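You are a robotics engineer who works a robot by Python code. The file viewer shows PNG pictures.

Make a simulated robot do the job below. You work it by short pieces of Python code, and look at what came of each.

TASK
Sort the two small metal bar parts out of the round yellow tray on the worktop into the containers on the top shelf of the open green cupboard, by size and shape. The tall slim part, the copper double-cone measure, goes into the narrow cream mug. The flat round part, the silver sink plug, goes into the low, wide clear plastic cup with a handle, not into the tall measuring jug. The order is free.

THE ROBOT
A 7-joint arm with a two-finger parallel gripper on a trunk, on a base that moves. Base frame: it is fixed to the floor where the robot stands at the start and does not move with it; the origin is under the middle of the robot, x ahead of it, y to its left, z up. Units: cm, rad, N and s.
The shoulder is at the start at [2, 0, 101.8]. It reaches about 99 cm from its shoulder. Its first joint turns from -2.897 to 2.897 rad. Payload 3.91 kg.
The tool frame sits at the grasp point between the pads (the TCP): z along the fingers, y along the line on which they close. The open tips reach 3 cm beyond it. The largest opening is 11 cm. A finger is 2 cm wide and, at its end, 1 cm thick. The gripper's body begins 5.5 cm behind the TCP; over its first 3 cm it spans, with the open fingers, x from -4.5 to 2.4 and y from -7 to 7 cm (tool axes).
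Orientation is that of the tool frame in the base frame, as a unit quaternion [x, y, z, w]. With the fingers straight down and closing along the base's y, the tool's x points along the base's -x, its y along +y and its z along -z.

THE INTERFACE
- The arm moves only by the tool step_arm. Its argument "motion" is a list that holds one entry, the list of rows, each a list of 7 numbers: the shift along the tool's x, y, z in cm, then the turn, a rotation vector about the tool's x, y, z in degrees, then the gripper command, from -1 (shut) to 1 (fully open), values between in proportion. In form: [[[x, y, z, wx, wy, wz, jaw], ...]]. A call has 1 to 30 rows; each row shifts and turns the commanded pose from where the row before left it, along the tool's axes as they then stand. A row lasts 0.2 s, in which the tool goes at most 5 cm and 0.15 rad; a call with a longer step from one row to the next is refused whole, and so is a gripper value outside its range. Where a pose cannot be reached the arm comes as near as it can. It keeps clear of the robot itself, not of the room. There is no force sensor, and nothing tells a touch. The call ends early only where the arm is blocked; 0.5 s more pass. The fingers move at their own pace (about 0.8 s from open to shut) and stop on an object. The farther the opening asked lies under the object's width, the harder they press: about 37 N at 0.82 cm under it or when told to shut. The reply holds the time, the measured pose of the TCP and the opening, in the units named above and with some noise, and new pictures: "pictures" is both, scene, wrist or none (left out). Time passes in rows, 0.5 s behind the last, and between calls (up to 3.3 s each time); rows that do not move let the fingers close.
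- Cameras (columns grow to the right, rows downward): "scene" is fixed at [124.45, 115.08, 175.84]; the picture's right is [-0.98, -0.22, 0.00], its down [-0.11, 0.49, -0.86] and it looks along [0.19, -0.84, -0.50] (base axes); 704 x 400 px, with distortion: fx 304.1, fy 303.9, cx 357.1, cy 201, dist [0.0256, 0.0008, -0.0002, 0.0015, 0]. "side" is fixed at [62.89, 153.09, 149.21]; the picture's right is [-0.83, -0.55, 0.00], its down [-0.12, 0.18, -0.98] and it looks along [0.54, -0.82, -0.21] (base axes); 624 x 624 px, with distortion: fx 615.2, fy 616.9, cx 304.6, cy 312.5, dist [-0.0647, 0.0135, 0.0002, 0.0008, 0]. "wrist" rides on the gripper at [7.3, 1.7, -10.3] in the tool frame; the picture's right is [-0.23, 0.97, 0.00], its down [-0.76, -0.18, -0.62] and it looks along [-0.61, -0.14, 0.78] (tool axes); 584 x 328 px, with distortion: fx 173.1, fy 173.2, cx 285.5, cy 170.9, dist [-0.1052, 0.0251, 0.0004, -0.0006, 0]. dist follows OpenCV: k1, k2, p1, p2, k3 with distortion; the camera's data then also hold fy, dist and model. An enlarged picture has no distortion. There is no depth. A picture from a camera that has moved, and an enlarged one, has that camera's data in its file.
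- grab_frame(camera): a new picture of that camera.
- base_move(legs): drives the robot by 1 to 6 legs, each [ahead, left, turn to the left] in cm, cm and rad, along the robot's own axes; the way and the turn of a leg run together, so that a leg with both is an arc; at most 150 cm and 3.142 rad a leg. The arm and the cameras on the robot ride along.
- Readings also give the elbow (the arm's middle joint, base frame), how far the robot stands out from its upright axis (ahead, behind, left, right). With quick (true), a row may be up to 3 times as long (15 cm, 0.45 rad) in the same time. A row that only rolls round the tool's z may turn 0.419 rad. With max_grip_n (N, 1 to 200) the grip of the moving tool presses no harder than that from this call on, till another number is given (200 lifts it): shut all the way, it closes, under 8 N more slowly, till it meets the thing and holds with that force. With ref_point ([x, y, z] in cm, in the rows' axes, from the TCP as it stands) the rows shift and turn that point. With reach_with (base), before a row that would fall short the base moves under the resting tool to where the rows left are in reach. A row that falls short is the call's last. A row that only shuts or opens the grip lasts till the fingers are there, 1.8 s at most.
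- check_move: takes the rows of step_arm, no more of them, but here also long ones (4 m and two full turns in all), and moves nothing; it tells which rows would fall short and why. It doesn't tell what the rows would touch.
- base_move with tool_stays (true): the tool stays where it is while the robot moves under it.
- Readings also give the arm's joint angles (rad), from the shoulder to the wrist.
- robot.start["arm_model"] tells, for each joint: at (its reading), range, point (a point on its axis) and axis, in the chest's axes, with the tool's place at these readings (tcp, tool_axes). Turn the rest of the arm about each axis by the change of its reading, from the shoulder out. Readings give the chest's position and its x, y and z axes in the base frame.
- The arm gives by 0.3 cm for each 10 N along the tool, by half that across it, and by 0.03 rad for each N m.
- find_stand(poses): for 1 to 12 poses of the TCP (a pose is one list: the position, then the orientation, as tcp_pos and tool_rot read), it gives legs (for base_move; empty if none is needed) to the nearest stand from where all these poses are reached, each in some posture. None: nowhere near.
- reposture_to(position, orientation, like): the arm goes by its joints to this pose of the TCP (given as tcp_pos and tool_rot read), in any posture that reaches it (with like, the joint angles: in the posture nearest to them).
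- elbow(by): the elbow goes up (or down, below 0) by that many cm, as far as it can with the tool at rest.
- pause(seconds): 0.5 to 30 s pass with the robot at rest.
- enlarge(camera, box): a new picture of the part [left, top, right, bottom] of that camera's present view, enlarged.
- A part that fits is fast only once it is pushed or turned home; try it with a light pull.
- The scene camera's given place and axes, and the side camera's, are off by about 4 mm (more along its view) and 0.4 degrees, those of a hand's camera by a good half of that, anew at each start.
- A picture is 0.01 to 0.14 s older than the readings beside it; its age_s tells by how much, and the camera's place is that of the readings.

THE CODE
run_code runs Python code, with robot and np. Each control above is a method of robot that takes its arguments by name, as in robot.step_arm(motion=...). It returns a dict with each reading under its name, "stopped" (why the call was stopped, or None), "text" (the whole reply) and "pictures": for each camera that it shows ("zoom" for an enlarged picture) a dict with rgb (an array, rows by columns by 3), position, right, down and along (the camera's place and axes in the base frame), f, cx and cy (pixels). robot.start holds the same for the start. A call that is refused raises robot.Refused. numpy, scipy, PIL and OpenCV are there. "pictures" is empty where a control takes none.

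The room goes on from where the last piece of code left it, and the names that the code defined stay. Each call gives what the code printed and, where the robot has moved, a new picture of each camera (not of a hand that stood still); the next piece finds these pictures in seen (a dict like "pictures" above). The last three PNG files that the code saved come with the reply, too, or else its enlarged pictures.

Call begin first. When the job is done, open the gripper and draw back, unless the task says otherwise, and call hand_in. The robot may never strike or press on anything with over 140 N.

Request:
begin()

```text
The code runs in /workdir/runs/start0.
clock: 0.0
tcp_pos: [35.85, -28.63, 121.8]
tool_rot: [0.0, 1.0, -0.001, 0.0]
width: 11.03
joint angles: [0.684, 0.007, -0.017, 1.597, 0.0, 1.536, -0.702]
elbow: [5.18, -2.57, 139.66]
robot x, y, heading: [0.19, -0.05, -0.002]
stands out: [41.4, 32.2, 37.2, 37.2]
chest position: [0.05, -0.09, 101.6]
chest axes: [[1.0, 0.0, 0.0], [0.0, 1.0, 0.0], [0.0, 0.0, 1.0]]
at 0 s; pictures: scene, wrist, side
```

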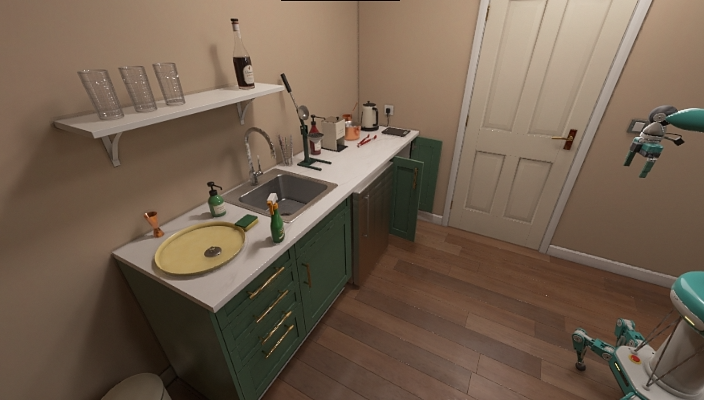

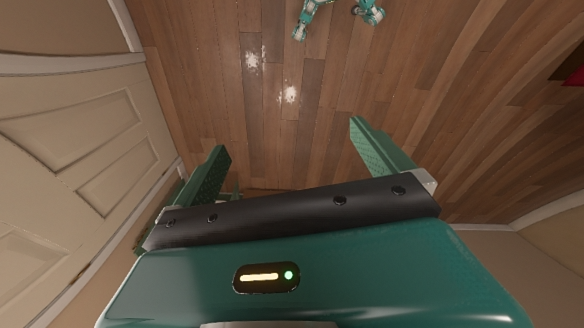

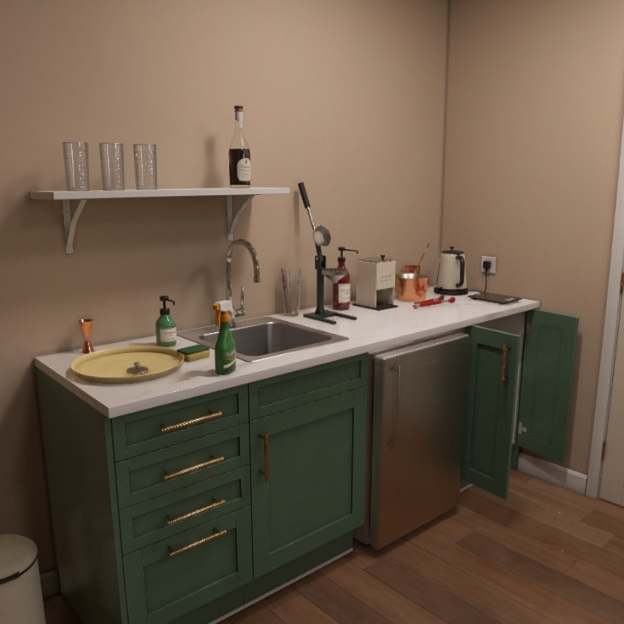

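```python
print(robot.start.keys())
print(robot.start['arm_model'])
print(robot.start['text'])
for k,v in robot.start['pictures'].items():
    print(k,{a:b for a,b in v.items() if a!='rgb'})
r=robot.enlarge(camera='side',box=[55,290,215,400])
print(r['text'])
r2=robot.enlarge(camera='scene',box=[130,190,270,290])
r3=robot.enlarge(camera='side',box=[440,280,624,520])
print({a:b for a,b in r3['pictures']['zoom'].items() if a!='rgb'})
```

```text
dict_keys(['stopped', 'text', 'clock', 'tcp_pos', 'tool_rot', 'width', 'joint angles', 'elbow', 'robot x, y, heading', 'stands out', 'chest position', 'chest axes', 'pictures', 'arm_model'])
{'at': [0.68417, 0.00733, -0.01728, 1.59767, -0.00017, 1.53554, -0.70092], 'range': [[-2.86234, 2.86234], [-1.46608, 2.05949], [-2.56563, 2.56563], [0.03491, 2.56563], [-2.86234, 2.86234], [-2.00713, 2.00713], [-3.00197, 3.00197]], 'point': [[2.0, 0.0, -17.31], [2.0, 0.0, 0.0], [2.06, -0.05, 11.4], [5.23, -2.73, 37.96], [15.11, -11.07, 41.47], [35.89, -28.62, 40.54], [35.89, -28.63, 33.54]], 'axis': [[0.0, 0.0, -1.0], [0.632, 0.775, 0.0], [0.0056, -0.0046, 1.0], [0.6454, 0.7639, -0.0001], [0.7634, -0.645, -0.0341], [0.6454, 0.7639, -0.0004], [0.0006, -0.001, -1.0]], 'slides': [False, False, False, False, False, False, False], 'tcp': [35.9, -28.64, 20.04], 'tool_axes': [[-1.0, 0.0006, -0.0006], [0.0006, 1.0, -0.001], [0.0006, -0.001, -1.0]]}
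clock: 0.0
tcp_pos: [35.85, -28.63, 121.8]
tool_rot: [0.0, 1.0, -0.001, 0.0]
width: 11.03
joint angles: [0.684, 0.007, -0.017, 1.597, 0.0, 1.536, -0.702]
elbow: [5.18, -2.57, 139.66]
robot x, y, heading: [0.19, -0.05, -0.002]
stands out: [41.4, 32.2, 37.2, 37.2]
chest position: [0.05, -0.09, 101.6]
chest axes: [[1.0, 0.0, 0.0], [0.0, 1.0, 0.0], [0.0, 0.0, 1.0]]
scene {'position': array([124.45, 115.08, 175.84]), 'right': array([-0.9761, -0.2171,  0.    ]), 'down': array([-0.1094,  0.4917, -0.8639]), 'along': array([ 0.1876, -0.8433, -0.5037]), 'f': 304.1, 'cx': 357.1, 'cy': 201.0, 'fy': 303.9, 'dist': array([ 0.0256,  0.0008, -0.0002,  0.0015,  0.    ]), 'model': 'radial', 'age_s': 0.115}
wrist {'position': array([ 28.47, -26.74, 132.04]), 'right': array([ 0.2277,  0.9737, -0.001 ]), 'down': array([ 0.7609, -0.1773,  0.6241]), 'along': array([ 0.6076, -0.1429, -0.7814]), 'f': 173.1, 'cx': 285.5, 'cy': 170.9, 'fy': 173.2, 'dist': array([-0.1052,  0.0251,  0.0004, -0.0006,  0.    ]), 'model': 'radial', 'age_s': 0.112}
side {'position': array([ 62.89, 153.09, 149.21]), 'right': array([-0.8347, -0.5507,  0.    ]), 'down': array([-0.1161,  0.1759, -0.9775]), 'along': array([ 0.5383, -0.816 , -0.2108]), 'f': 615.2, 'cx': 304.6, 'cy': 312.5, 'fy': 616.9, 'dist': array([-0.0647,  0.0135,  0.0002,  0.0008,  0.    ]), 'model': 'radial', 'age_s': 0.117}
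3.83 times; it has an f, cx and cy of its own
{'position': array([ 62.89, 153.09, 149.21]), 'right': array([-0.8347, -0.5507,  0.    ]), 'down': array([-0.1161,  0.1759, -0.9775]), 'along': array([ 0.5383, -0.816 , -0.2108]), 'f': 1568.5, 'cx': -221.9, 'cy': 84.0, 'age_s': 0.117}
at 0 s; pictures: 002_zoom.png, 003_zoom.png, 004_zoom.png
```

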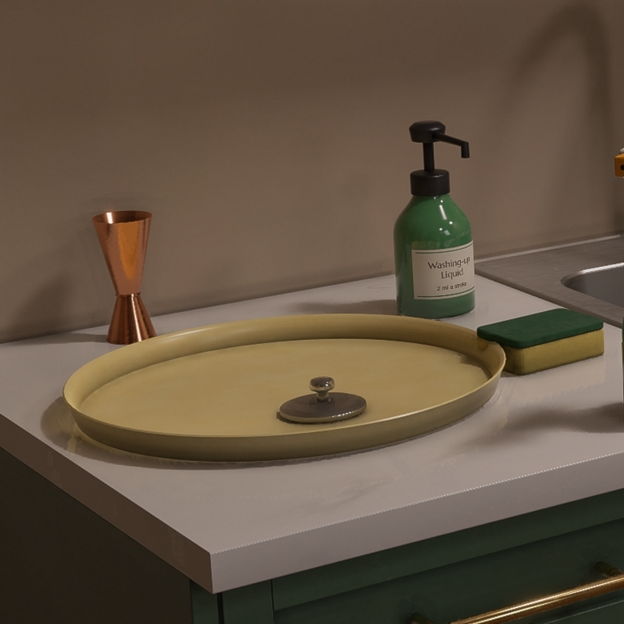

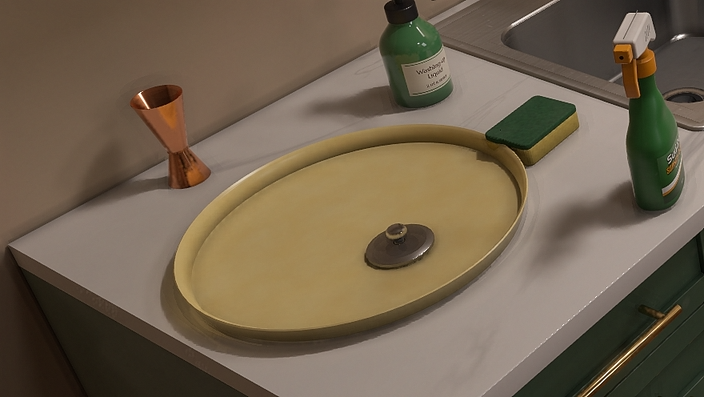

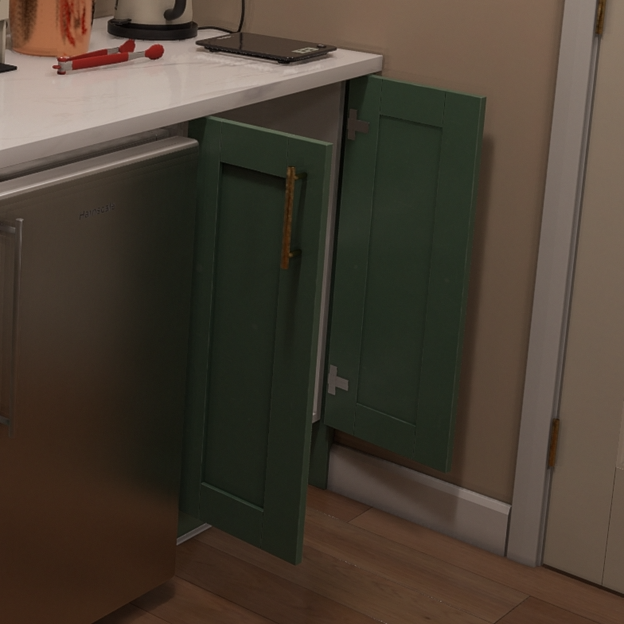

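```python
import cv2
from scipy.spatial.transform import Rotation as Rot
from PIL import Image, ImageDraw
np.set_printoptions(precision=2,suppress=True)
def ray(c,u,v):
    f=c['f'];fy=c.get('fy',f)
    if 'dist' in c and c['dist'] is not None:
        K=np.array([[f,0,c['cx']],[0,fy,c['cy']],[0,0,1.]])
        p=cv2.undistortPointsIter(np.array([[[u,v]]],float),K,np.array(c['dist'],float),None,None,(3,100,1e-9))[0,0]
    else:
        p=[(u-c['cx'])/f,(v-c['cy'])/fy]
    d=np.array(c['right'])*p[0]+np.array(c['down'])*p[1]+np.array(c['along'])
    return np.array(c['position'],float),d/np.linalg.norm(d)
def tri(*obs):
    A=np.zeros((3,3));b=np.zeros(3);rs=[]
    for c,u,v in obs:
        o,d=ray(c,u,v);M=np.eye(3)-np.outer(d,d);A+=M;b+=M@o;rs.append((o,M))
    p=np.linalg.solve(A,b)
    return p,[round(float(np.linalg.norm(M@(p-o))),2) for o,M in rs]
def onz(c,u,v,z):
    o,d=ray(c,u,v);return o+d*(z-o[2])/d[2]
def onplane(c,u,v,ax,val):
    o,d=ray(c,u,v);return o+d*(val-o[ax])/d[ax]
def proj(c,p):
    p=np.atleast_2d(np.array(p,float))-c['position']
    q=np.stack([p@c['right'],p@c['down'],p@c['along']],1)
    f=c['f'];fy=c.get('fy',f)
    K=np.array([[f,0,c['cx']],[0,fy,c['cy']],[0,0,1.]])
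    d=np.array(c['dist'],float) if 'dist' in c and c['dist'] is not None else np.zeros(5)
    return cv2.projectPoints(q,np.zeros(3),np.zeros(3),K,d)[0][:,0,:]
S0=robot.start['pictures']['scene'];D0=robot.start['pictures']['side']
zs=r['pictures']['zoom'];zc=r2['pictures']['zoom'];zs2=r3['pictures']['zoom']
print('knob',tri((zs,322,381),(zc,396,230)))
print('plug c',tri((zs,322,405),(zc,399,246)))
print('jig top',tri((zs,122,216),(zc,156,97)))
print('jig waist',tri((zs,128,293),(zc,179,150)))
print('jig base',tri((zs,131,337),(zc,189,177)))
print('corner front',tri((D0,108,408),(S0,214,307)))
print('corner back',tri((D0,35,357),(S0,112,252)))
print('corner far',tri((D0,539,301),(S0,419,131)))
print('door L top outer',tri((D0,520,336),(S0,422,162)))
print('door L bot outer',tri((D0,506,499),(S0,414,241)))
print('door L top hinge',tri((D0,472,325),(S0,394,156)))
print('door R top outer',tri((D0,579,318),(S0,442,141)))
print('door R bot outer',tri((D0,564,462),(S0,432,212)))
print('spray top',tri((D0,225,301),(S0,273,194)))
print('spray base',tri((D0,225,371),(S0,278,238)))
print('soap top',tri((zs,427,124),(S0,211,182)))
print('shelf front L',tri((D0,53,193),(S0,93,132)))
print('shelf front R',tri((D0,290,188),(S0,284,86)))
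r4=robot.enlarge(camera='scene',box=[360,110,480,250])
r5=robot.enlarge(camera='scene',box=[540,240,704,400])
```

```text
knob (array([206.05,  29.97,  94.09]), [0.16, 0.16])
plug c (array([206.03,  30.19,  92.12]), [0.12, 0.12])
jig top (array([238.54,  23.62, 102.35]), [0.12, 0.12])
jig waist (array([237.88,  24.03,  95.46]), [0.17, 0.17])
jig base (array([238.67,  23.5 ,  91.12]), [0.17, 0.17])
corner front (array([188.42,  55.37,  91.37]), [0.44, 0.44])
corner back (array([248.53,  37.87,  91.03]), [0.09, 0.09])
corner far (array([ 128.85, -158.21,   91.75]), [0.73, 0.73])
door L top outer (array([ 123.19, -100.2 ,   86.76]), [0.25, 0.25])
door L bot outer (array([122.56, -98.2 ,  14.32]), [0.81, 0.81])
door L top hinge (array([ 144.58, -103.43,   88.19]), [0.51, 0.51])
door R top outer (array([ 108.28, -149.05,   87.24]), [0.5, 0.5])
door R bot outer (array([ 108.05, -147.39,   15.41]), [0.69, 0.69])
spray top (array([183.82,  13.14, 113.43]), [0.38, 0.38])
spray base (array([183.83,  14.41,  91.44]), [0.12, 0.12])
soap top (array([222.84,   1.11, 108.93]), [0.39, 0.39])
shelf front L (array([225.14,  41.53, 145.89]), [0.27, 0.27])
shelf front R (array([200.98, -46.17, 146.26]), [0.17, 0.17])
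at 0 s; pictures: 005_zoom.png, 006_zoom.png
```

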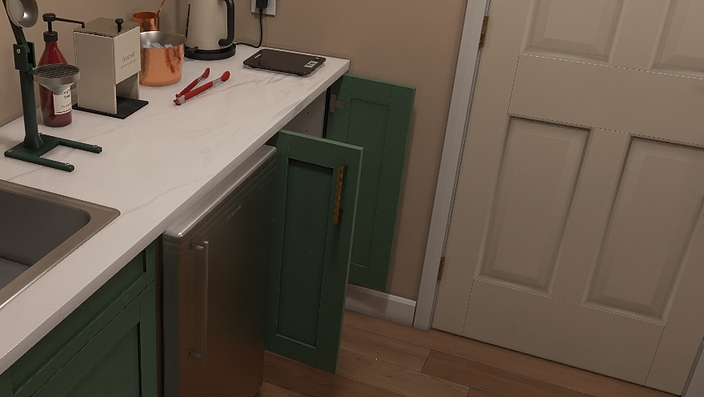

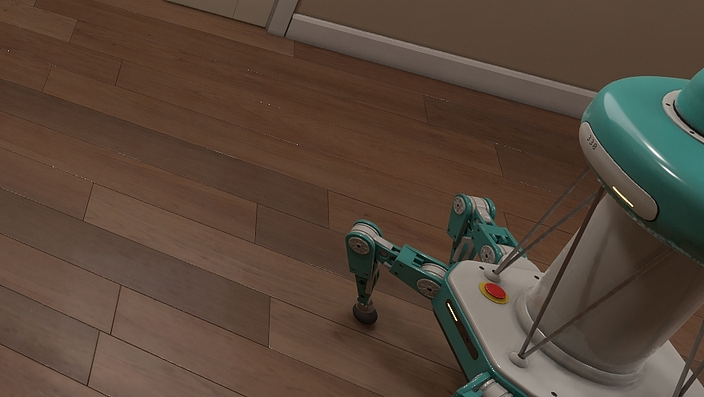

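```python
O=np.array([188.42,55.37,0]);TH=np.arctan2(-(188.42-128.85),(55.37+158.21))
print(TH)
RW=Rot.from_euler('z',TH).as_matrix()
def toR(p): return (np.array(p,float)-O)@RW
def toB(p): return np.array(p,float)@RW.T+O
for n,p in dict(knob=[206.05,29.97,94.09],jig=[238.54,23.62,102.35],back=[248.53,37.87,91.03],dLo=[123.19,-100.2,86.76],dLh=[144.58,-103.43,88.19],dRo=[108.28,-149.05,87.24],spray=[183.82,13.14,113.43],soap=[222.84,1.11,108.93],shL=[225.14,41.53,145.89],shR=[200.98,-46.17,146.26],robot=[0,0,0]).items(): print(n,toR(p))
for uv in [(443,226),(543,254),(600,269),(670,288)]:
    print(uv,toR(onz(S0,*uv,0)))
print(toR(onz(D0,586,495,0)),toR(onz(D0,520,472,0)))
print('handle',toR(onplane(S0,560,138,1,-130)))
def rayR(c,u,v):
    o,d=ray(c,u,v);return toR(o),d@RW
def onR(c,u,v,ax,val):
    o,d=rayR(c,u,v);return o+d*(val-o[ax])/d[ax]
print(onR(S0,560,138,1,-220))
print('fridge',toR(tri((D0,383,360),(S0,361,196))[0]),toR(tri((D0,469,336),(S0,392,164))[0]))
print('handles',toR(tri((D0,162,430),(S0,250,297))[0]),toR(tri((D0,222,414),(S0,282,269))[0]))
```

```text
-0.27199940783436716
knob [ 23.81 -19.73  94.09]
jig [ 56.81 -17.12 102.35]
back [62.6  -0.71 91.03]
dLo [ -21.04 -167.38   86.76]
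dLh [   0.43 -164.74   88.19]
dRo [ -22.27 -218.43   87.24]
spray [  6.91 -41.91 113.43]
soap [ 47.73 -43.02 108.93]
shL [ 39.09  -3.47 145.89]
shR [ 39.38 -94.43 146.26]
robot [-166.62 -103.95    0.  ]
(443, 226) [ -34.96 -222.29    0.  ]
(543, 254) [-122.36 -220.95    0.  ]
(600, 269) [-162.6  -221.67    0.  ]
(670, 288) [-204.7  -221.66    0.  ]
[ -33.6  -220.51    0.  ] [   1.24 -218.69    0.  ]
handle [-105.56 -221.89  102.02]
[-105.36 -220.    102.55]
fridge [  -3.87 -102.28   85.46] [   0.09 -161.71   83.37]
handles [  1.29 -15.58  80.53] [  0.64 -34.83  80.4 ]
at 0 s; pictures: none, as the robot has not moved
```

```python
AM=robot.start['arm_model']
def fk(q,st=None):
    st=st or ST
    T=np.eye(4);pts=[]
    for i in range(7):
        ax=np.array(AM['axis'][i]);ax=ax/np.linalg.norm(ax);p=np.array(AM['point'][i])
        pts.append(T[:3,:3]@p+T[:3,3])
        R=Rot.from_rotvec(ax*(q[i]-AM['at'][i])).as_matrix()
        M=np.eye(4);M[:3,:3]=R;M[:3,3]=p-R@p
        T=T@M
    tcp=T[:3,:3]@np.array(AM['tcp'])+T[:3,3]
    Rt=T[:3,:3]@np.array(AM['tool_axes']).T
    C=np.array(st['chest axes']).T;c=np.array(st['chest position'])
    return C@tcp+c,C@Rt,np.array([C@p+c for p in pts])
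ST=robot.start
print(fk(ST['joint angles']))
JAW=1.0
def upd(r):
    global ST
    ST=r
    if r.get('stopped'): print('STOPPED:',r['stopped'])
    return r
def poseR():
    return toR(ST['tcp_pos']),RW.T@Rot.from_quat(ST['tool_rot']).as_matrix()
def baseR():
    x,y,h=ST['robot x, y, heading'];p=toR([x,y,0]);return np.array([p[0],p[1],h-TH])
def show():
    p,R=poseR()
    print('t',ST['clock'],'tcpR',p,'x',R[:,0],'y',R[:,1],'z',R[:,2],'w',ST['width'])
    print('  q',np.array(ST['joint angles']),'elbowR',toR(ST['elbow']),'baseR',baseR(),'out',ST['stands out'])
def rows_for(wps,jaw=None,step=3.0,astep=0.10,start=None):
    jaw=JAW if jaw is None else jaw
    p,R=start if start is not None else poseR();rows=[]
    for p1,R1 in wps:
        p1=np.array(p1,float);R1=R if R1 is None else R1
        rv=Rot.from_matrix(R.T@R1).as_rotvec()
        n=int(max(1,np.ceil(np.linalg.norm(p1-p)/step),np.ceil(np.linalg.norm(rv)/astep)))
        dp=(p1-p)/n;dR=Rot.from_rotvec(rv/n).as_matrix()
        for i in range(n):
            rows.append([*map(float,R.T@dp),*map(float,np.degrees(rv/n)),float(jaw)])
            R=R@dR;p=p+dp
    return rows
def go(wps,jaw=None,step=3.0,astep=0.10,pictures='none',**kw):
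    rows=rows_for(wps,jaw,step,astep)
    for i in range(0,len(rows),30):
        r=upd(robot.step_arm(motion=[rows[i:i+30]],pictures=pictures,**kw))
        if r['stopped']: print(r['text']);break
    show();return r
def chk(wps,step=4.9,astep=0.149):
    rows=rows_for(wps,None,step,astep)
    if len(rows)>30: rows=rows_for(wps,None,15,0.4)
    r=robot.check_move(motion=[rows]);print(r['text']);return r
def drive(a,b,h,**kw):
    a0,b0,h0=baseR();dh=h-h0
    d=np.array([a-a0,b-b0]);c,s=np.cos(h0),np.sin(h0)
    loc=np.array([c*d[0]+s*d[1],-s*d[0]+c*d[1]])
    if abs(dh)>0.03:
        legs=[[float(loc[0]),float(loc[1]),0.],[0.,0.,float(dh)]] if np.linalg.norm(loc)>0.5 else [[0.,0.,float(dh)]]
    else: legs=[[float(loc[0]),float(loc[1]),float(dh)]]
    r=upd(robot.base_move(legs=legs,**kw));show();return r
def Rtool(z,x):
    z=np.array(z,float);z/=np.linalg.norm(z);x=np.array(x,float);x=x-z*(x@z);x/=np.linalg.norm(x)
    return np.stack([x,np.cross(z,x),z],1)
def quatB(R): return [float(v) for v in Rot.from_matrix(RW@R).as_quat()]
show()
drive(*baseR()[:2],0.0)
drive(-112,-168,0.0)
```

```text
(array([ 35.96, -28.71, 121.68]), array([[-1., -0.,  0.],
       [-0.,  1., -0.],
       [-0., -0., -1.]]), array([[  2.05,  -0.09,  84.29],
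       [  2.05,  -0.09, 101.6 ],
       [  2.11,  -0.14, 113.  ],
       [  5.27,  -2.81, 139.56],
       [ 15.15, -11.14, 143.08],
       [ 35.94, -28.69, 142.18],
       [ 35.94, -28.7 , 135.18]]))
t 0.0 tcpR [-124.39 -121.9   121.8 ] x [-0.96 -0.27  0.  ] y [-0.27  0.96 -0.  ] z [ 0. -0. -1.] w 11.03
  q [ 0.68  0.01 -0.02  1.6   0.    1.54 -0.7 ] elbowR [-160.94 -105.04  139.66] baseR [-166.42 -103.95    0.27] out [41.4, 32.2, 37.2, 37.2]
t 2.4 tcpR [-130.94 -132.87  121.72] x [-1.    0.01  0.  ] y [0.01 1.   0.  ] z [ 0.  0. -1.] w 11.03
  q [ 0.68  0.01 -0.02  1.6   0.    1.54 -0.7 ] elbowR [-161.48 -106.67  139.71] baseR [-166.49 -104.11   -0.01] out [41.4, 33.1, 37.2, 37.3]
t 11.4 tcpR [ -78.2  -198.68  121.86] x [-1.    0.04  0.  ] y [0.04 1.   0.  ] z [ 0.  0. -1.] w 11.03
  q [ 0.68  0.01 -0.02  1.6   0.    1.54 -0.7 ] elbowR [-107.96 -171.77  139.62] baseR [-112.84 -169.16   -0.04] out [41.4, 32.4, 37.2, 37.3]
at 11 s; pictures: scene, wrist, side
```

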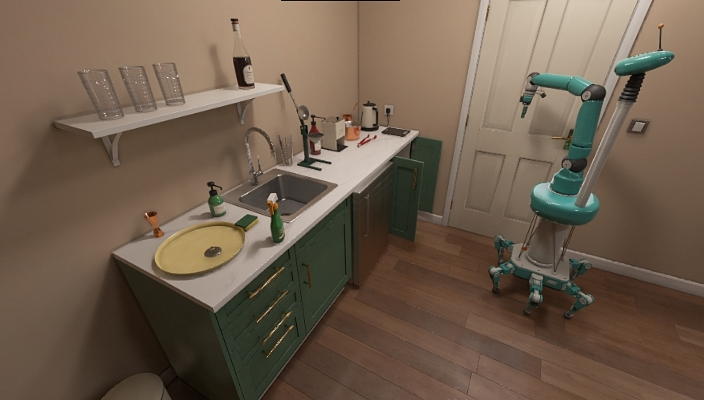

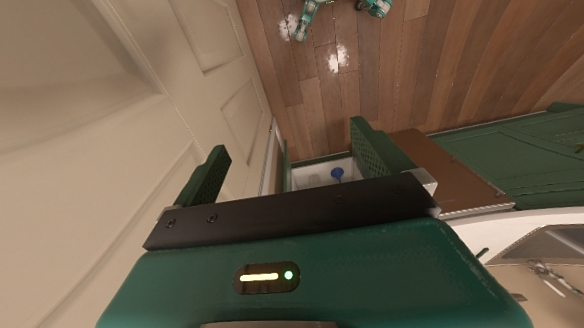

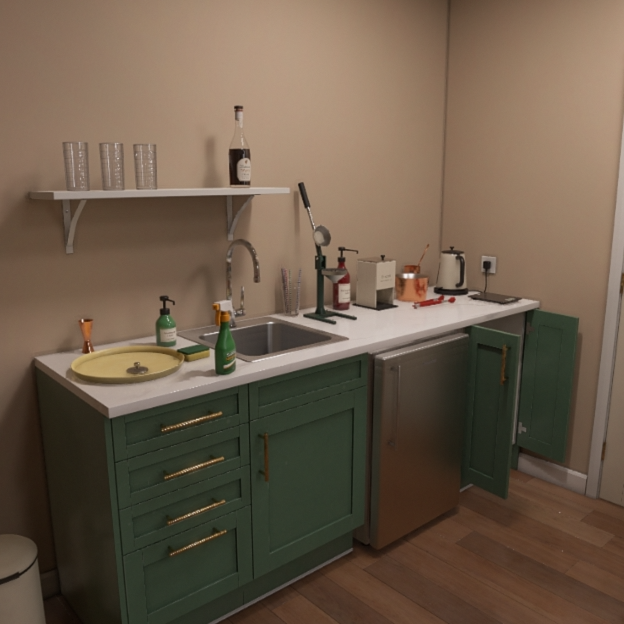

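```python
def Rpitch(deg,yaw=0,up=False):
    # tool z pitched deg below horizontal, heading yaw (deg) in room; camera below (up False) or above
    p=np.radians(deg);y=np.radians(yaw)
    z=np.array([np.cos(p)*np.cos(y),np.cos(p)*np.sin(y),-np.sin(p)])
    x=np.array([-np.sin(p)*np.cos(y),-np.sin(p)*np.sin(y),-np.cos(p)])
    return Rtool(z,-x if up else x)
w=[([-52,-190,100],Rpitch(65)),([-40,-190,74],Rpitch(52))]
chk(w)
go(w)
```

```text
every row is in reach
t 16.2 tcpR [ -40.26 -189.96   74.04] x [-0.79 -0.   -0.61] y [-0.  1.  0.] z [ 0.61  0.   -0.79] w 11.03
  q [ 0.54  1.03  0.33  1.48  0.22  0.06 -0.7 ] elbowR [ -81.5  -186.57  118.36] baseR [-112.84 -169.16   -0.04] out [76.3, 32.4, 37.2, 37.3]
at 16 s; pictures: scene, wrist, side
```

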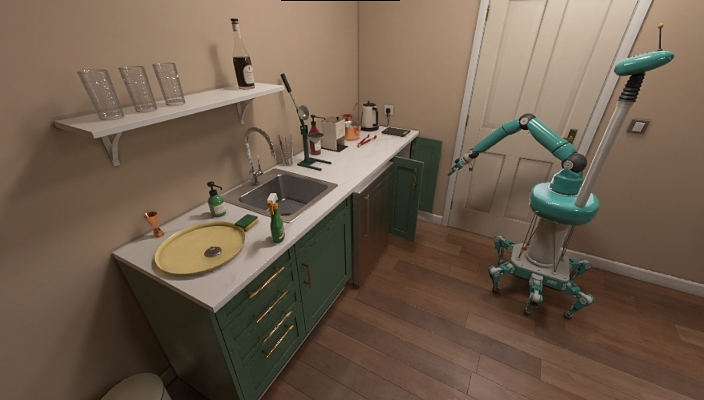

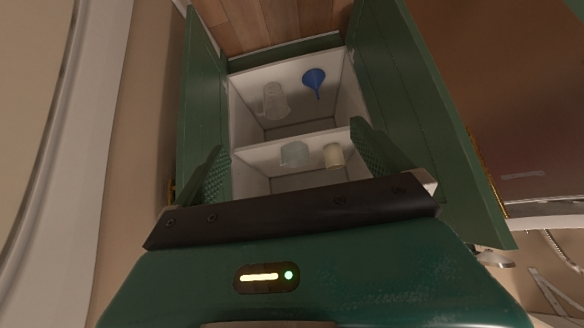

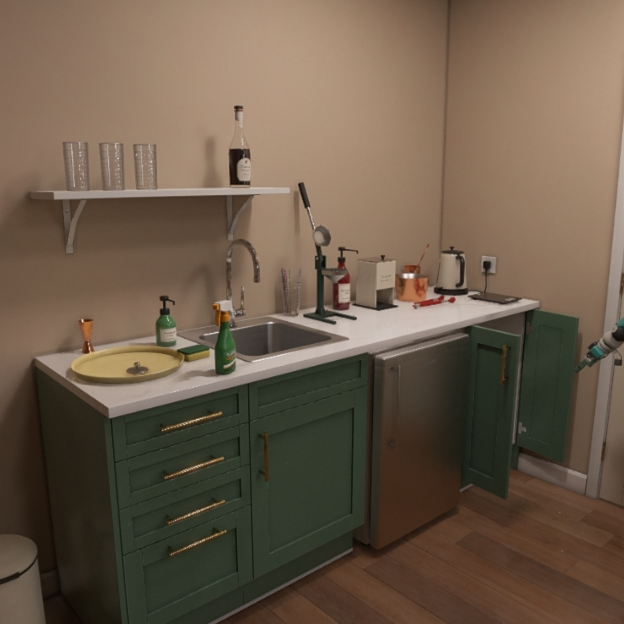

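```python
V={}
def zoom(name,box,cam='wrist'):
    z=robot.enlarge(camera=cam,box=[int(b) for b in box])['pictures']['zoom'];V[name]=z;return z
def grab(name,cam='wrist'):
    z=robot.grab_frame(camera=cam)['pictures'][cam];V[name]=z;return z
grab('c1')
zoom('c1z',[205,30,385,200])
zoom('c1zz',[260,125,370,187])
go([([-33,-190,70],Rpitch(35))])
grab('c2')
```

```text
t 17.2 tcpR [ -32.9  -190.12   70.12] x [-0.57  0.   -0.82] y [ 0.  1. -0.] z [ 0.82 -0.   -0.57] w 11.03
  q [ 0.7   1.36  0.67  1.25 -0.01 -0.18 -0.83] elbowR [ -81.32 -192.38  106.6 ] baseR [-112.84 -169.16   -0.04] out [84.0, 32.4, 37.2, 37.3]
at 17 s; pictures: scene, wrist, side, 014_zoom.png, 015_zoom.png
```

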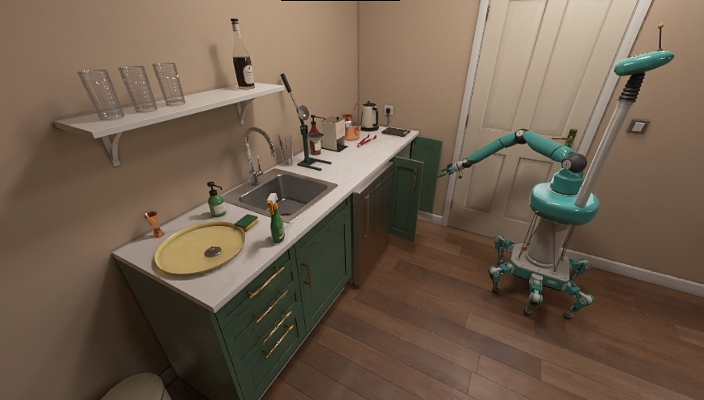

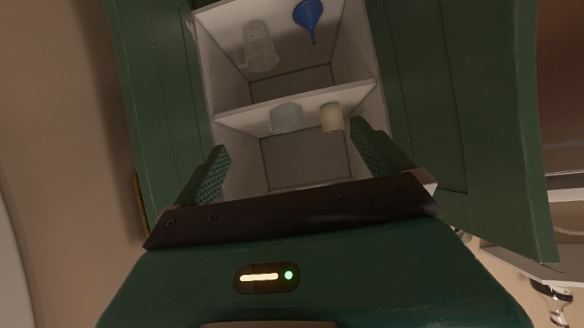

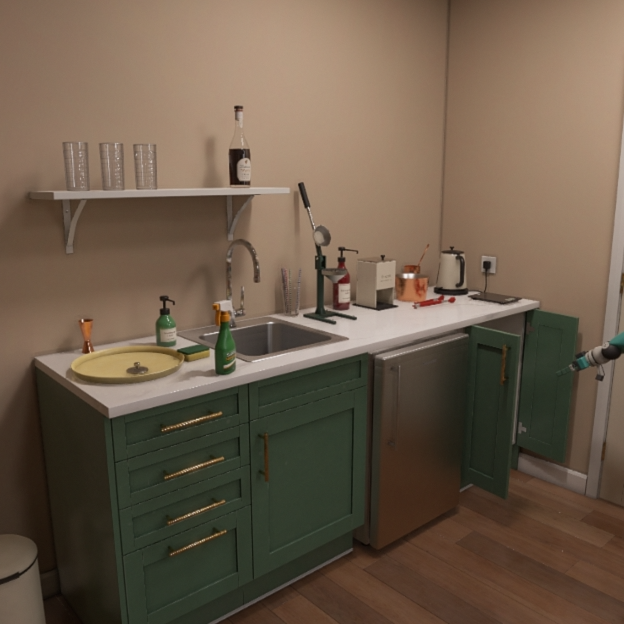

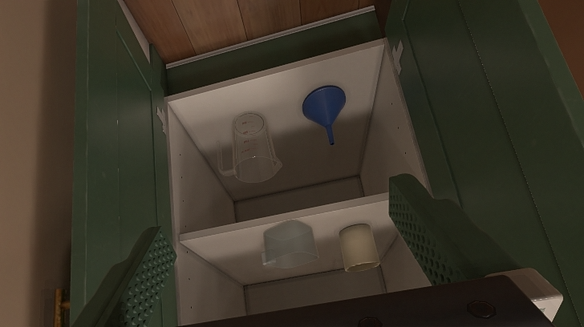

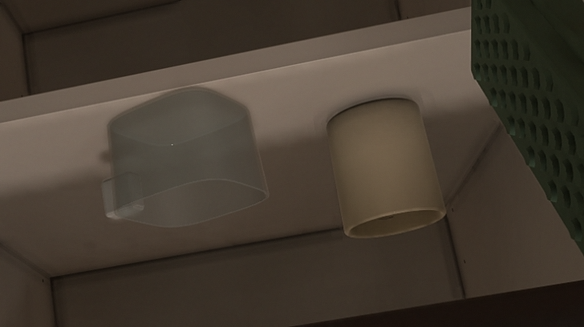

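```python
zoom('c2z',[200,60,400,200])
zoom('c2zz',[255,88,360,148])
def triR(*o):
    p,e=tri(*o);return toR(p),e
print('shelf R',triR((V['c1'],231,153),(V['c2'],214,119)))
print('mug rim',triR((V['c1'],335,166),(V['c2'],333,130)))
print('cup rim',triR((V['c1'],295,164),(V['c2'],287,129)))
print('shelf L',onR(V['c2'],375,82,0,3))
print('shelf R',onR(V['c2'],214,119,0,3))
```

```text
shelf R (array([   9.3 , -217.88,   50.67]), [0.56, 0.56])
mug rim (array([  14.41, -178.53,   62.32]), [0.07, 0.07])
cup rim (array([  11.52, -193.53,   59.38]), [0.06, 0.06])
shelf L [   3.   -166.93   53.18]
shelf R [   3.   -213.95   53.12]
at 17 s; pictures: 019_zoom.png, 020_zoom.png
```

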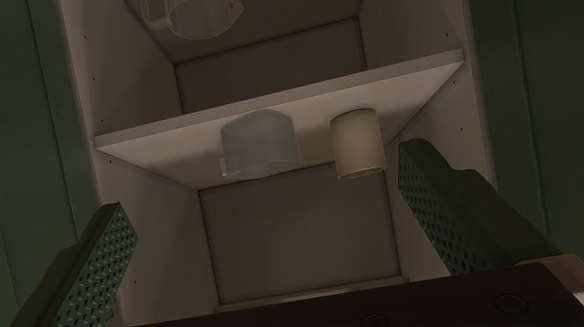

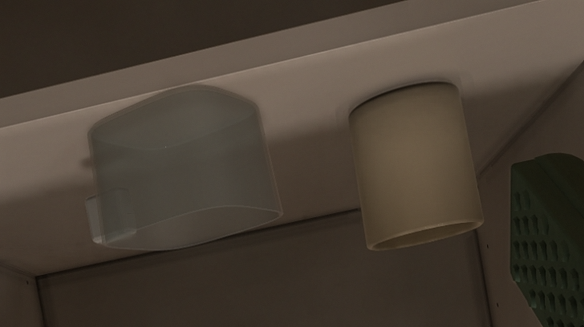

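```python
r=drive(-80,-176,0.0,tool_stays=True)
print(r['text'])
go([([-33,-190,72],Rpitch(45))])
print(proj(D0,ST['tcp_pos']),proj(S0,ST['tcp_pos']))
u,v=proj(D0,ST['tcp_pos'])[0]
zoom('g1',[520,290,624,394],'side')
u,v=proj(S0,ST['tcp_pos'])[0]
zoom('g2',[u-40,v-55,u+80,v+20],'scene')
zoom('g3',[400,60,620,320],'scene')
```

```text
t 25.6 tcpR [ -32.9  -190.11   70.08] x [-0.57 -0.   -0.82] y [ 0.  1. -0.] z [ 0.82 -0.   -0.57] w 11.03
  q [ 1.23  1.15  0.68  2.35 -0.29 -0.81 -0.84] elbowR [ -63.88 -208.84  114.34] baseR [ -79.79 -175.66   -0.01] out [50.2, 31.8, 37.1, 42.0]
clock: 25.6
tcp_pos: [105.66, -118.91, 70.08]
tool_rot: [0.12, 0.878, -0.064, 0.459]
width: 11.03
joint angles: [1.232, 1.154, 0.675, 2.349, -0.293, -0.815, -0.838]
elbow: [70.78, -128.63, 114.34]
robot x, y, heading: [64.37, -92.4, -0.281]
stands out: [50.2, 31.8, 37.1, 42.0]
chest position: [64.08, -92.29, 101.79]
chest axes: [[0.9611, -0.2761, 0.0002], [0.2761, 0.9611, -0.0002], [-0.0002, 0.0002, 1.0]]
t 26.5 tcpR [ -32.94 -190.09   71.86] x [-0.71  0.   -0.71] y [0. 1. 0.] z [ 0.71 -0.   -0.71] w 11.03
  q [ 1.15  0.97  0.68  2.36 -0.05 -0.63 -0.83] elbowR [ -62.42 -204.75  120.9 ] baseR [ -79.8  -175.68   -0.01] out [50.0, 31.8, 37.1, 37.9]
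[[570.31 365.76]] [[442.87 172.32]]
at 26 s; pictures: scene, wrist, side, 023_zoom.png, 024_zoom.png, 025_zoom.png
```

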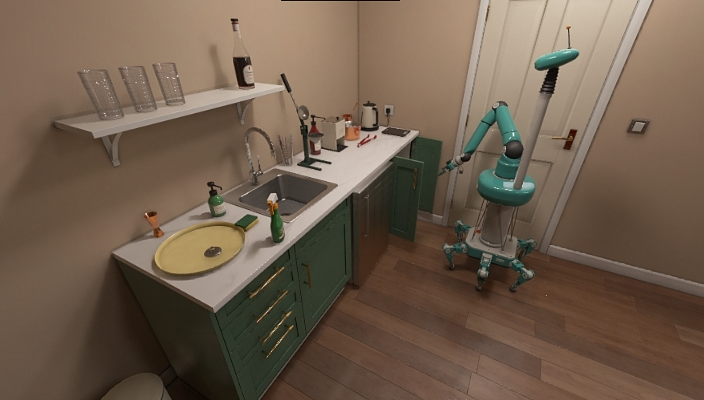

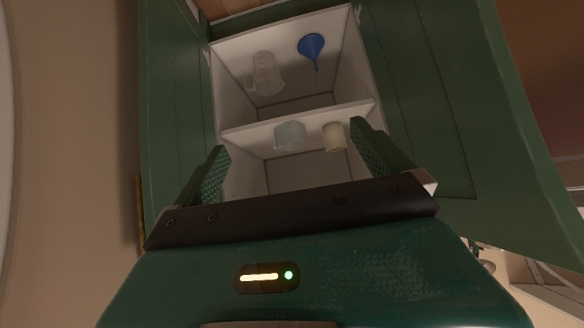

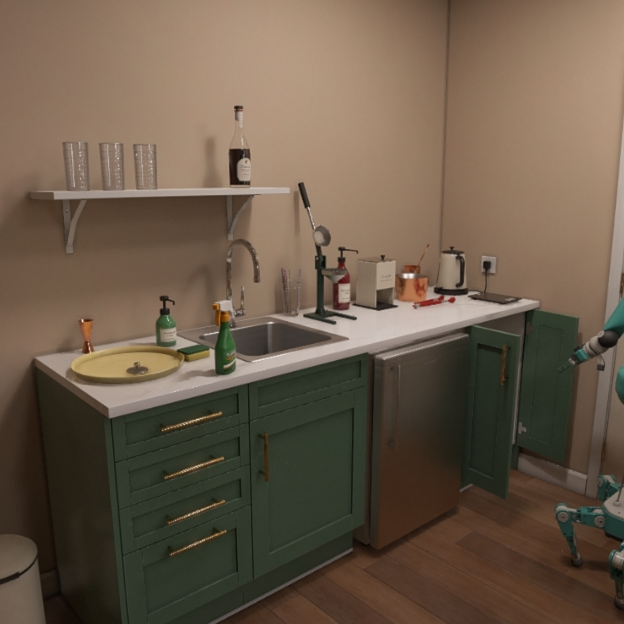

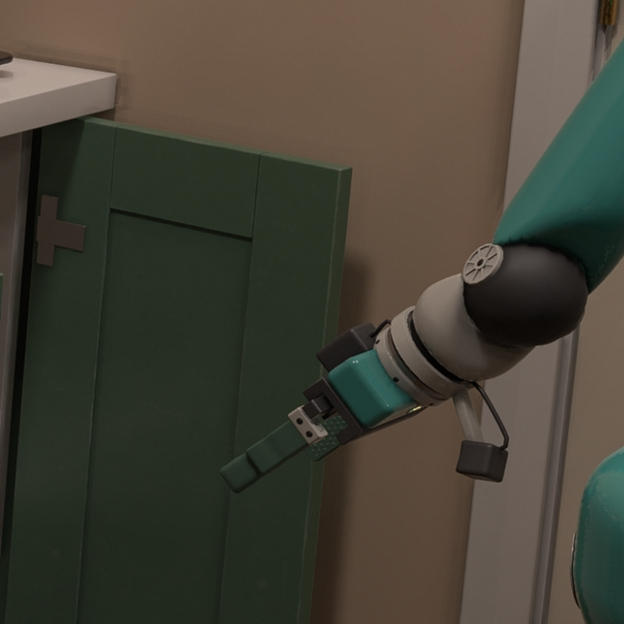

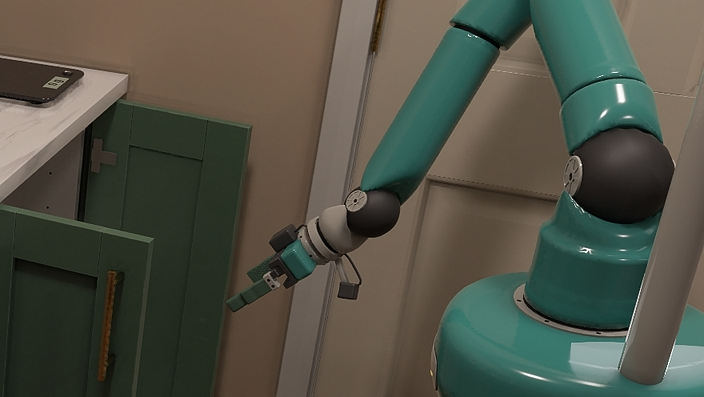

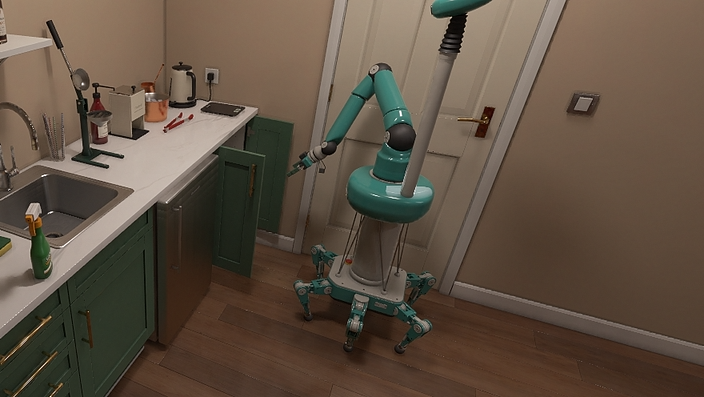

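```python
r=upd(robot.elbow(by=8));show()
w=[([-10,-188,70],Rpitch(55))]
chk(w)
go(w)
grab('c3')
```

```text
t 28.2 tcpR [ -32.95 -190.11   71.91] x [-0.71  0.   -0.71] y [0. 1. 0.] z [ 0.71 -0.   -0.71] w 11.03
  q [ 0.58  0.77  0.14  2.36 -0.4  -0.73 -0.12] elbowR [ -53.32 -191.27  126.37] baseR [ -79.8  -175.68   -0.01] out [49.9, 31.8, 37.1, 37.3]
every row is in reach
t 30.3 tcpR [ -10.07 -187.73   70.02] x [-0.82 -0.   -0.57] y [-0.  1. -0.] z [ 0.57 -0.   -0.82] w 11.03
  q [ 0.34  0.99  0.18  1.62 -0.25 -0.06 -0.05] elbowR [ -46.02 -186.77  119.22] baseR [ -79.8  -175.67   -0.01] out [72.6, 31.8, 37.1, 37.3]
at 30 s; pictures: scene, wrist, side
```

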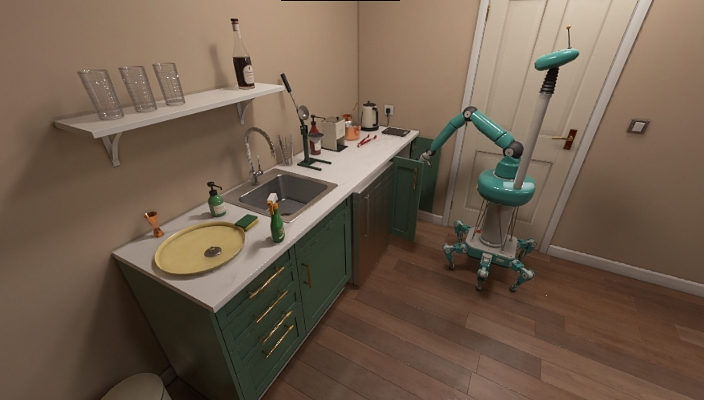

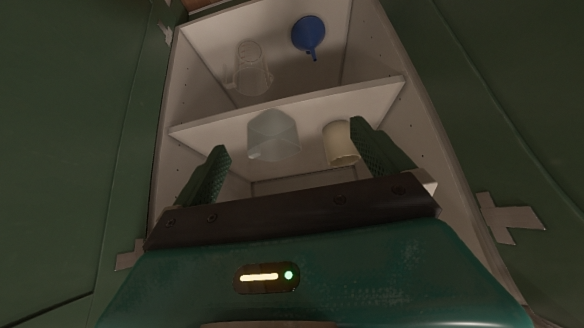

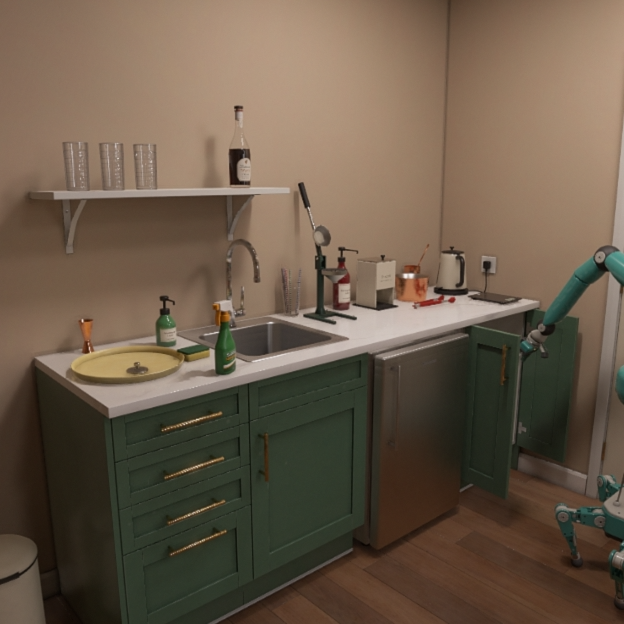

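```python
def zoomat(name,pR,w=120,cam='wrist'):
    c=grab(name+'_f',cam);u,v=proj(c,toB(pR))[0];H,W=c['rgb'].shape[:2];h=w*H/W
    l=np.clip(u-w/2,0,W-w);t=np.clip(v-h/2,0,H-h)
    return zoom(name,[l,t,l+w,t+h],cam)
def save(name,img,scale=1,gamma=0.7):
    a=(255*(np.asarray(img)/255.)**gamma).astype(np.uint8)
    im=Image.fromarray(a)
    if scale!=1: im=im.resize((int(im.width*scale),int(im.height*scale)),Image.LANCZOS)
    im.save(name+'.png')
zoom('c3z',[230,85,380,180])
go([([-5,-183,75],Rpitch(58))])
zoomat('c4z',[13,-186,57],150)
go([([-5,-186,73],Rpitch(40)),([6,-186,73],Rpitch(38))])
zoomat('c5z',[13,-186,57],220)
for n in ['c3z','c4z','c5z']: save(n,V[n]['rgb'],2)
```

```text
t 31.4 tcpR [  -5.04 -183.07   75.05] x [-0.85 -0.   -0.53] y [-0.  1. -0.] z [ 0.53 -0.   -0.85] w 11.03
  q [ 0.21  0.97  0.15  1.47 -0.19  0.15  0.01] elbowR [ -45.09 -182.47  120.08] baseR [ -79.8  -175.68   -0.01] out [77.4, 31.8, 37.1, 37.3]
t 33.4 tcpR [   6.1  -186.23   72.93] x [-0.62  0.   -0.79] y [-0.    1.    0.01] z [ 0.79  0.   -0.62] w 11.03
  q [ 0.28  1.25  0.24  1.09 -0.28 -0.07 -0.02] elbowR [ -41.92 -185.49  110.01] baseR [ -79.8  -175.67   -0.01] out [89.2, 31.8, 37.1, 37.3]
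at 33 s; pictures: scene, wrist, side, c3z.png, c4z.png, c5z.png
```

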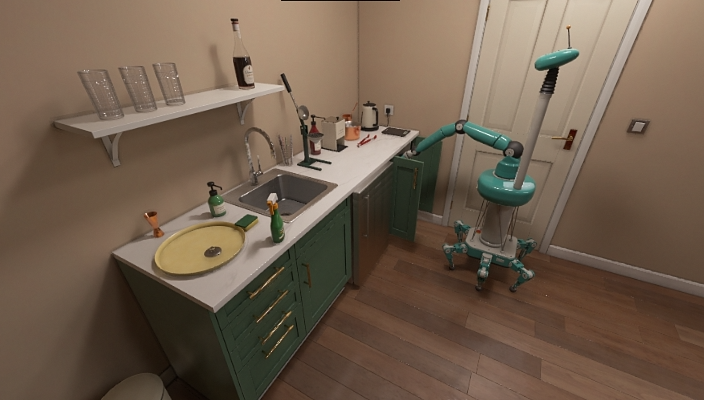

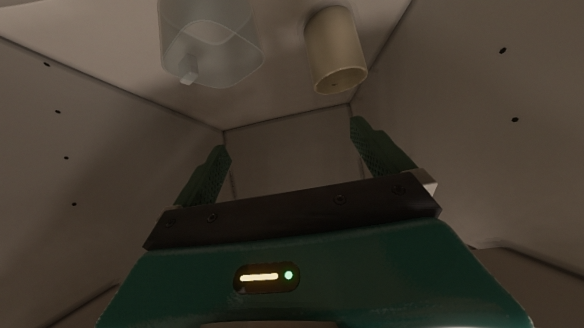

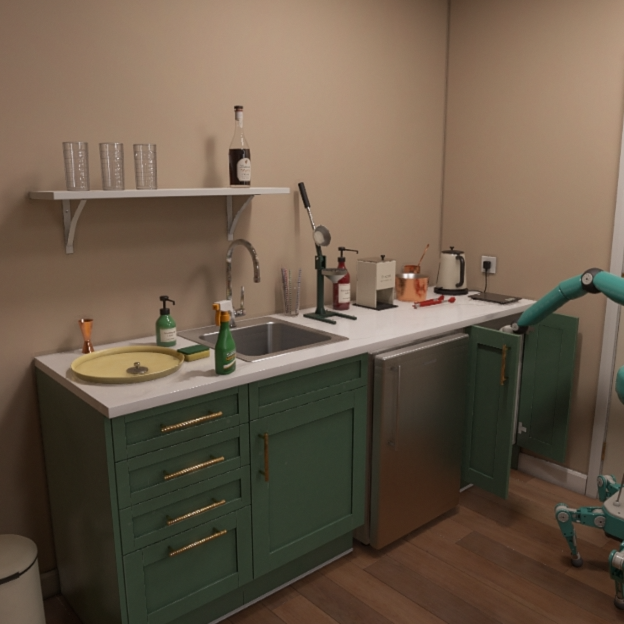

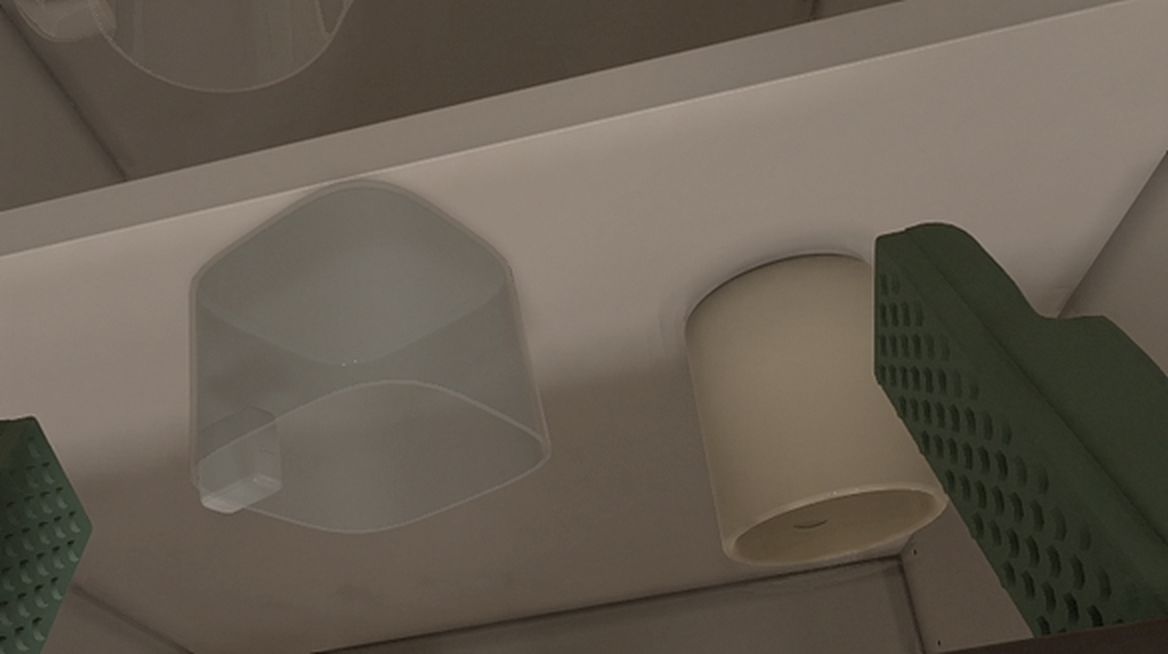

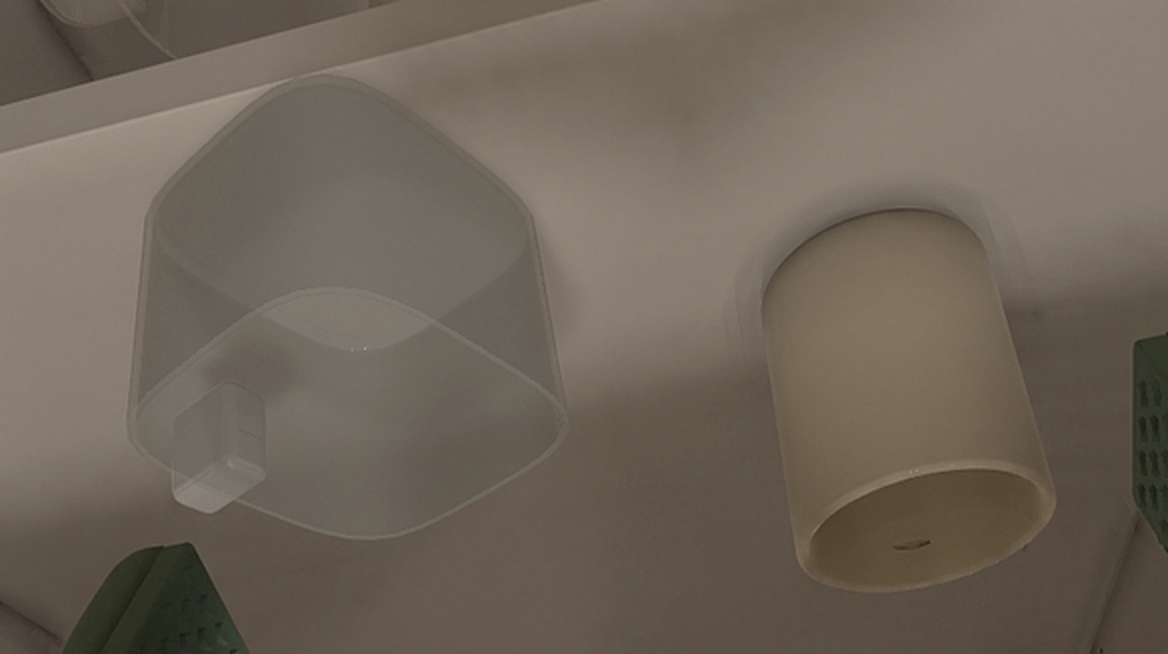

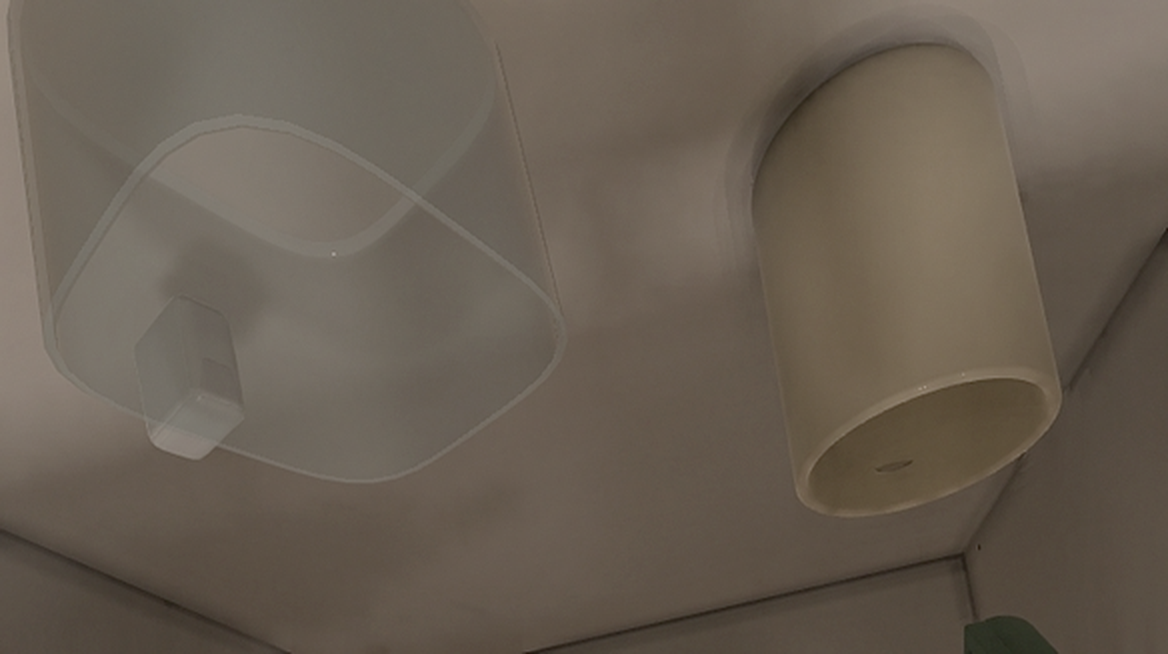

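```python
from scipy.optimize import least_squares
def pts(d,z,s=2):
    return np.array([onR(V[k],(u+.5)/s-.5,(v+.5)/s-.5,2,z)[:2] for k in d for u,v in d[k]])
def sup(P,c,ra,rb,th,n):
    q=(P-c)@np.array([[np.cos(th),-np.sin(th)],[np.sin(th),np.cos(th)]])
    rr=(np.abs(q[:,0]/ra)**n+np.abs(q[:,1]/rb)**n)**(1/n)
    return (1-1/rr)*np.linalg.norm(q,axis=1)
mugrim={'c3z':[(723,550),(750,565),(790,566),(850,557),(900,540),(935,520),(947,503),(925,486),(880,483),(830,491),(780,507),(740,530)],
'c4z':[(797,560),(820,582),(880,592),(940,584),(1000,562),(1045,528),(1056,500),(1035,470),(980,460),(915,469),(860,489),(815,522)],
'c5z':[(796,492),(815,512),(860,517),(920,505),(980,480),(1030,448),(1060,408),(1050,377),(1000,367),(930,382),(870,408),(820,450)]}
mugbase={'c3z':[(686,322),(710,293),(760,265),(815,253),(860,260)],'c4z':[(763,295),(790,255),(840,223),(900,208),(950,217),(985,245)],'c5z':[(753,190),(780,130),(840,75),(920,43),(965,52),(995,85)]}
cuprim={'c3z':[(192,475),(250,430),(330,390),(395,379),(450,392),(520,425),(550,450),(520,478),(440,512),(360,533),(300,524),(240,506)],
'c4z':[(128,425),(170,375),(250,315),(335,287),(400,302),(490,355),(555,400),(568,425),(540,462),(450,515),(365,540),(290,524),(170,472),(135,447)],
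'c5z':[(46,330),(80,260),(140,165),(190,127),(245,114),(320,137),(420,195),(520,272),(562,320),(560,360),(500,412),(420,465),(355,484),(280,468),(120,412),(62,375)]}
cupbase={'c3z':[(190,285),(250,235),(320,188),(365,180),(410,192),(500,258)],'c4z':[(148,215),(210,145),(280,85),(325,75),(375,90),(460,150),(530,210)]}
f=least_squares(lambda x:sup(pts(mugrim,x[2]),x[:2],x[3],x[4],x[5],2),[14,-178,62,3.5,3.6,0]);print('mug rim',f.x,np.std(f.fun));MUG=f.x
f=least_squares(lambda x:sup(pts(mugbase,x[0]),MUG[:2],x[1],x[1],0,2),[52,3.5]);print('mug base',f.x,np.std(f.fun))
f=least_squares(lambda x:sup(pts(cuprim,x[2]),x[:2],x[3],x[4],x[5],x[6]),[11,-193,60,5,5,0.7,4]);print('cup rim',f.x,np.std(f.fun));CUP=f.x
f=least_squares(lambda x:sup(pts(cupbase,x[0]),CUP[:2],x[1],x[1],CUP[5],CUP[6]),[52,4.5]);print('cup base',f.x,np.std(f.fun))
for z in [51.5,52,52.5,53]: print(z,pts({'c3z':[(0,257),(1130,0)],'c4z':[(0,153),(597,0)]},z).ravel())
for k in mugrim: print(k,[least_squares(lambda x:sup(pts({k:mugrim[k]},MUG[2]),x[:2],x[2],x[2],0,2),[14,-178,3.5]).x])
go([([-12,-186,73],Rpitch(38))])
```

```text
mug rim [  19.74 -177.4    61.54    4.15    4.      0.17] 0.19275567543724745
mug base [52.2   3.73] 0.11368058132965836
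cup rim [  12.   -192.93   58.96    5.07    5.04    0.47    3.98] 0.149348517816084
cup base [51.92  4.74] 0.0989809934781881
51.5 [   6.83 -203.09    7.29 -168.55    6.68 -200.43    6.88 -183.9 ]
52 [   6.2  -202.72    6.65 -168.93    6.27 -200.1     6.47 -183.86]
52.5 [   5.57 -202.34    6.01 -169.31    5.86 -199.76    6.05 -183.81]
53 [   4.95 -201.97    5.38 -169.69    5.44 -199.43    5.63 -183.77]
c3z [array([  19.64, -177.33,    4.15])]
c4z [array([  19.51, -177.47,    3.99])]
c5z [array([  20.04, -177.4 ,   -4.09])]
t 35.2 tcpR [ -12.13 -185.82   73.14] x [-0.61 -0.   -0.79] y [-0.  1.  0.] z [ 0.79  0.   -0.61] w 11.03
  q [ 0.32  0.93  0.15  1.85 -0.23 -0.52 -0.04] elbowR [ -46.64 -185.48  121.65] baseR [ -79.79 -175.67   -0.01] out [71.0, 31.8, 37.1, 37.3]
at 35 s; pictures: scene, wrist, side
```

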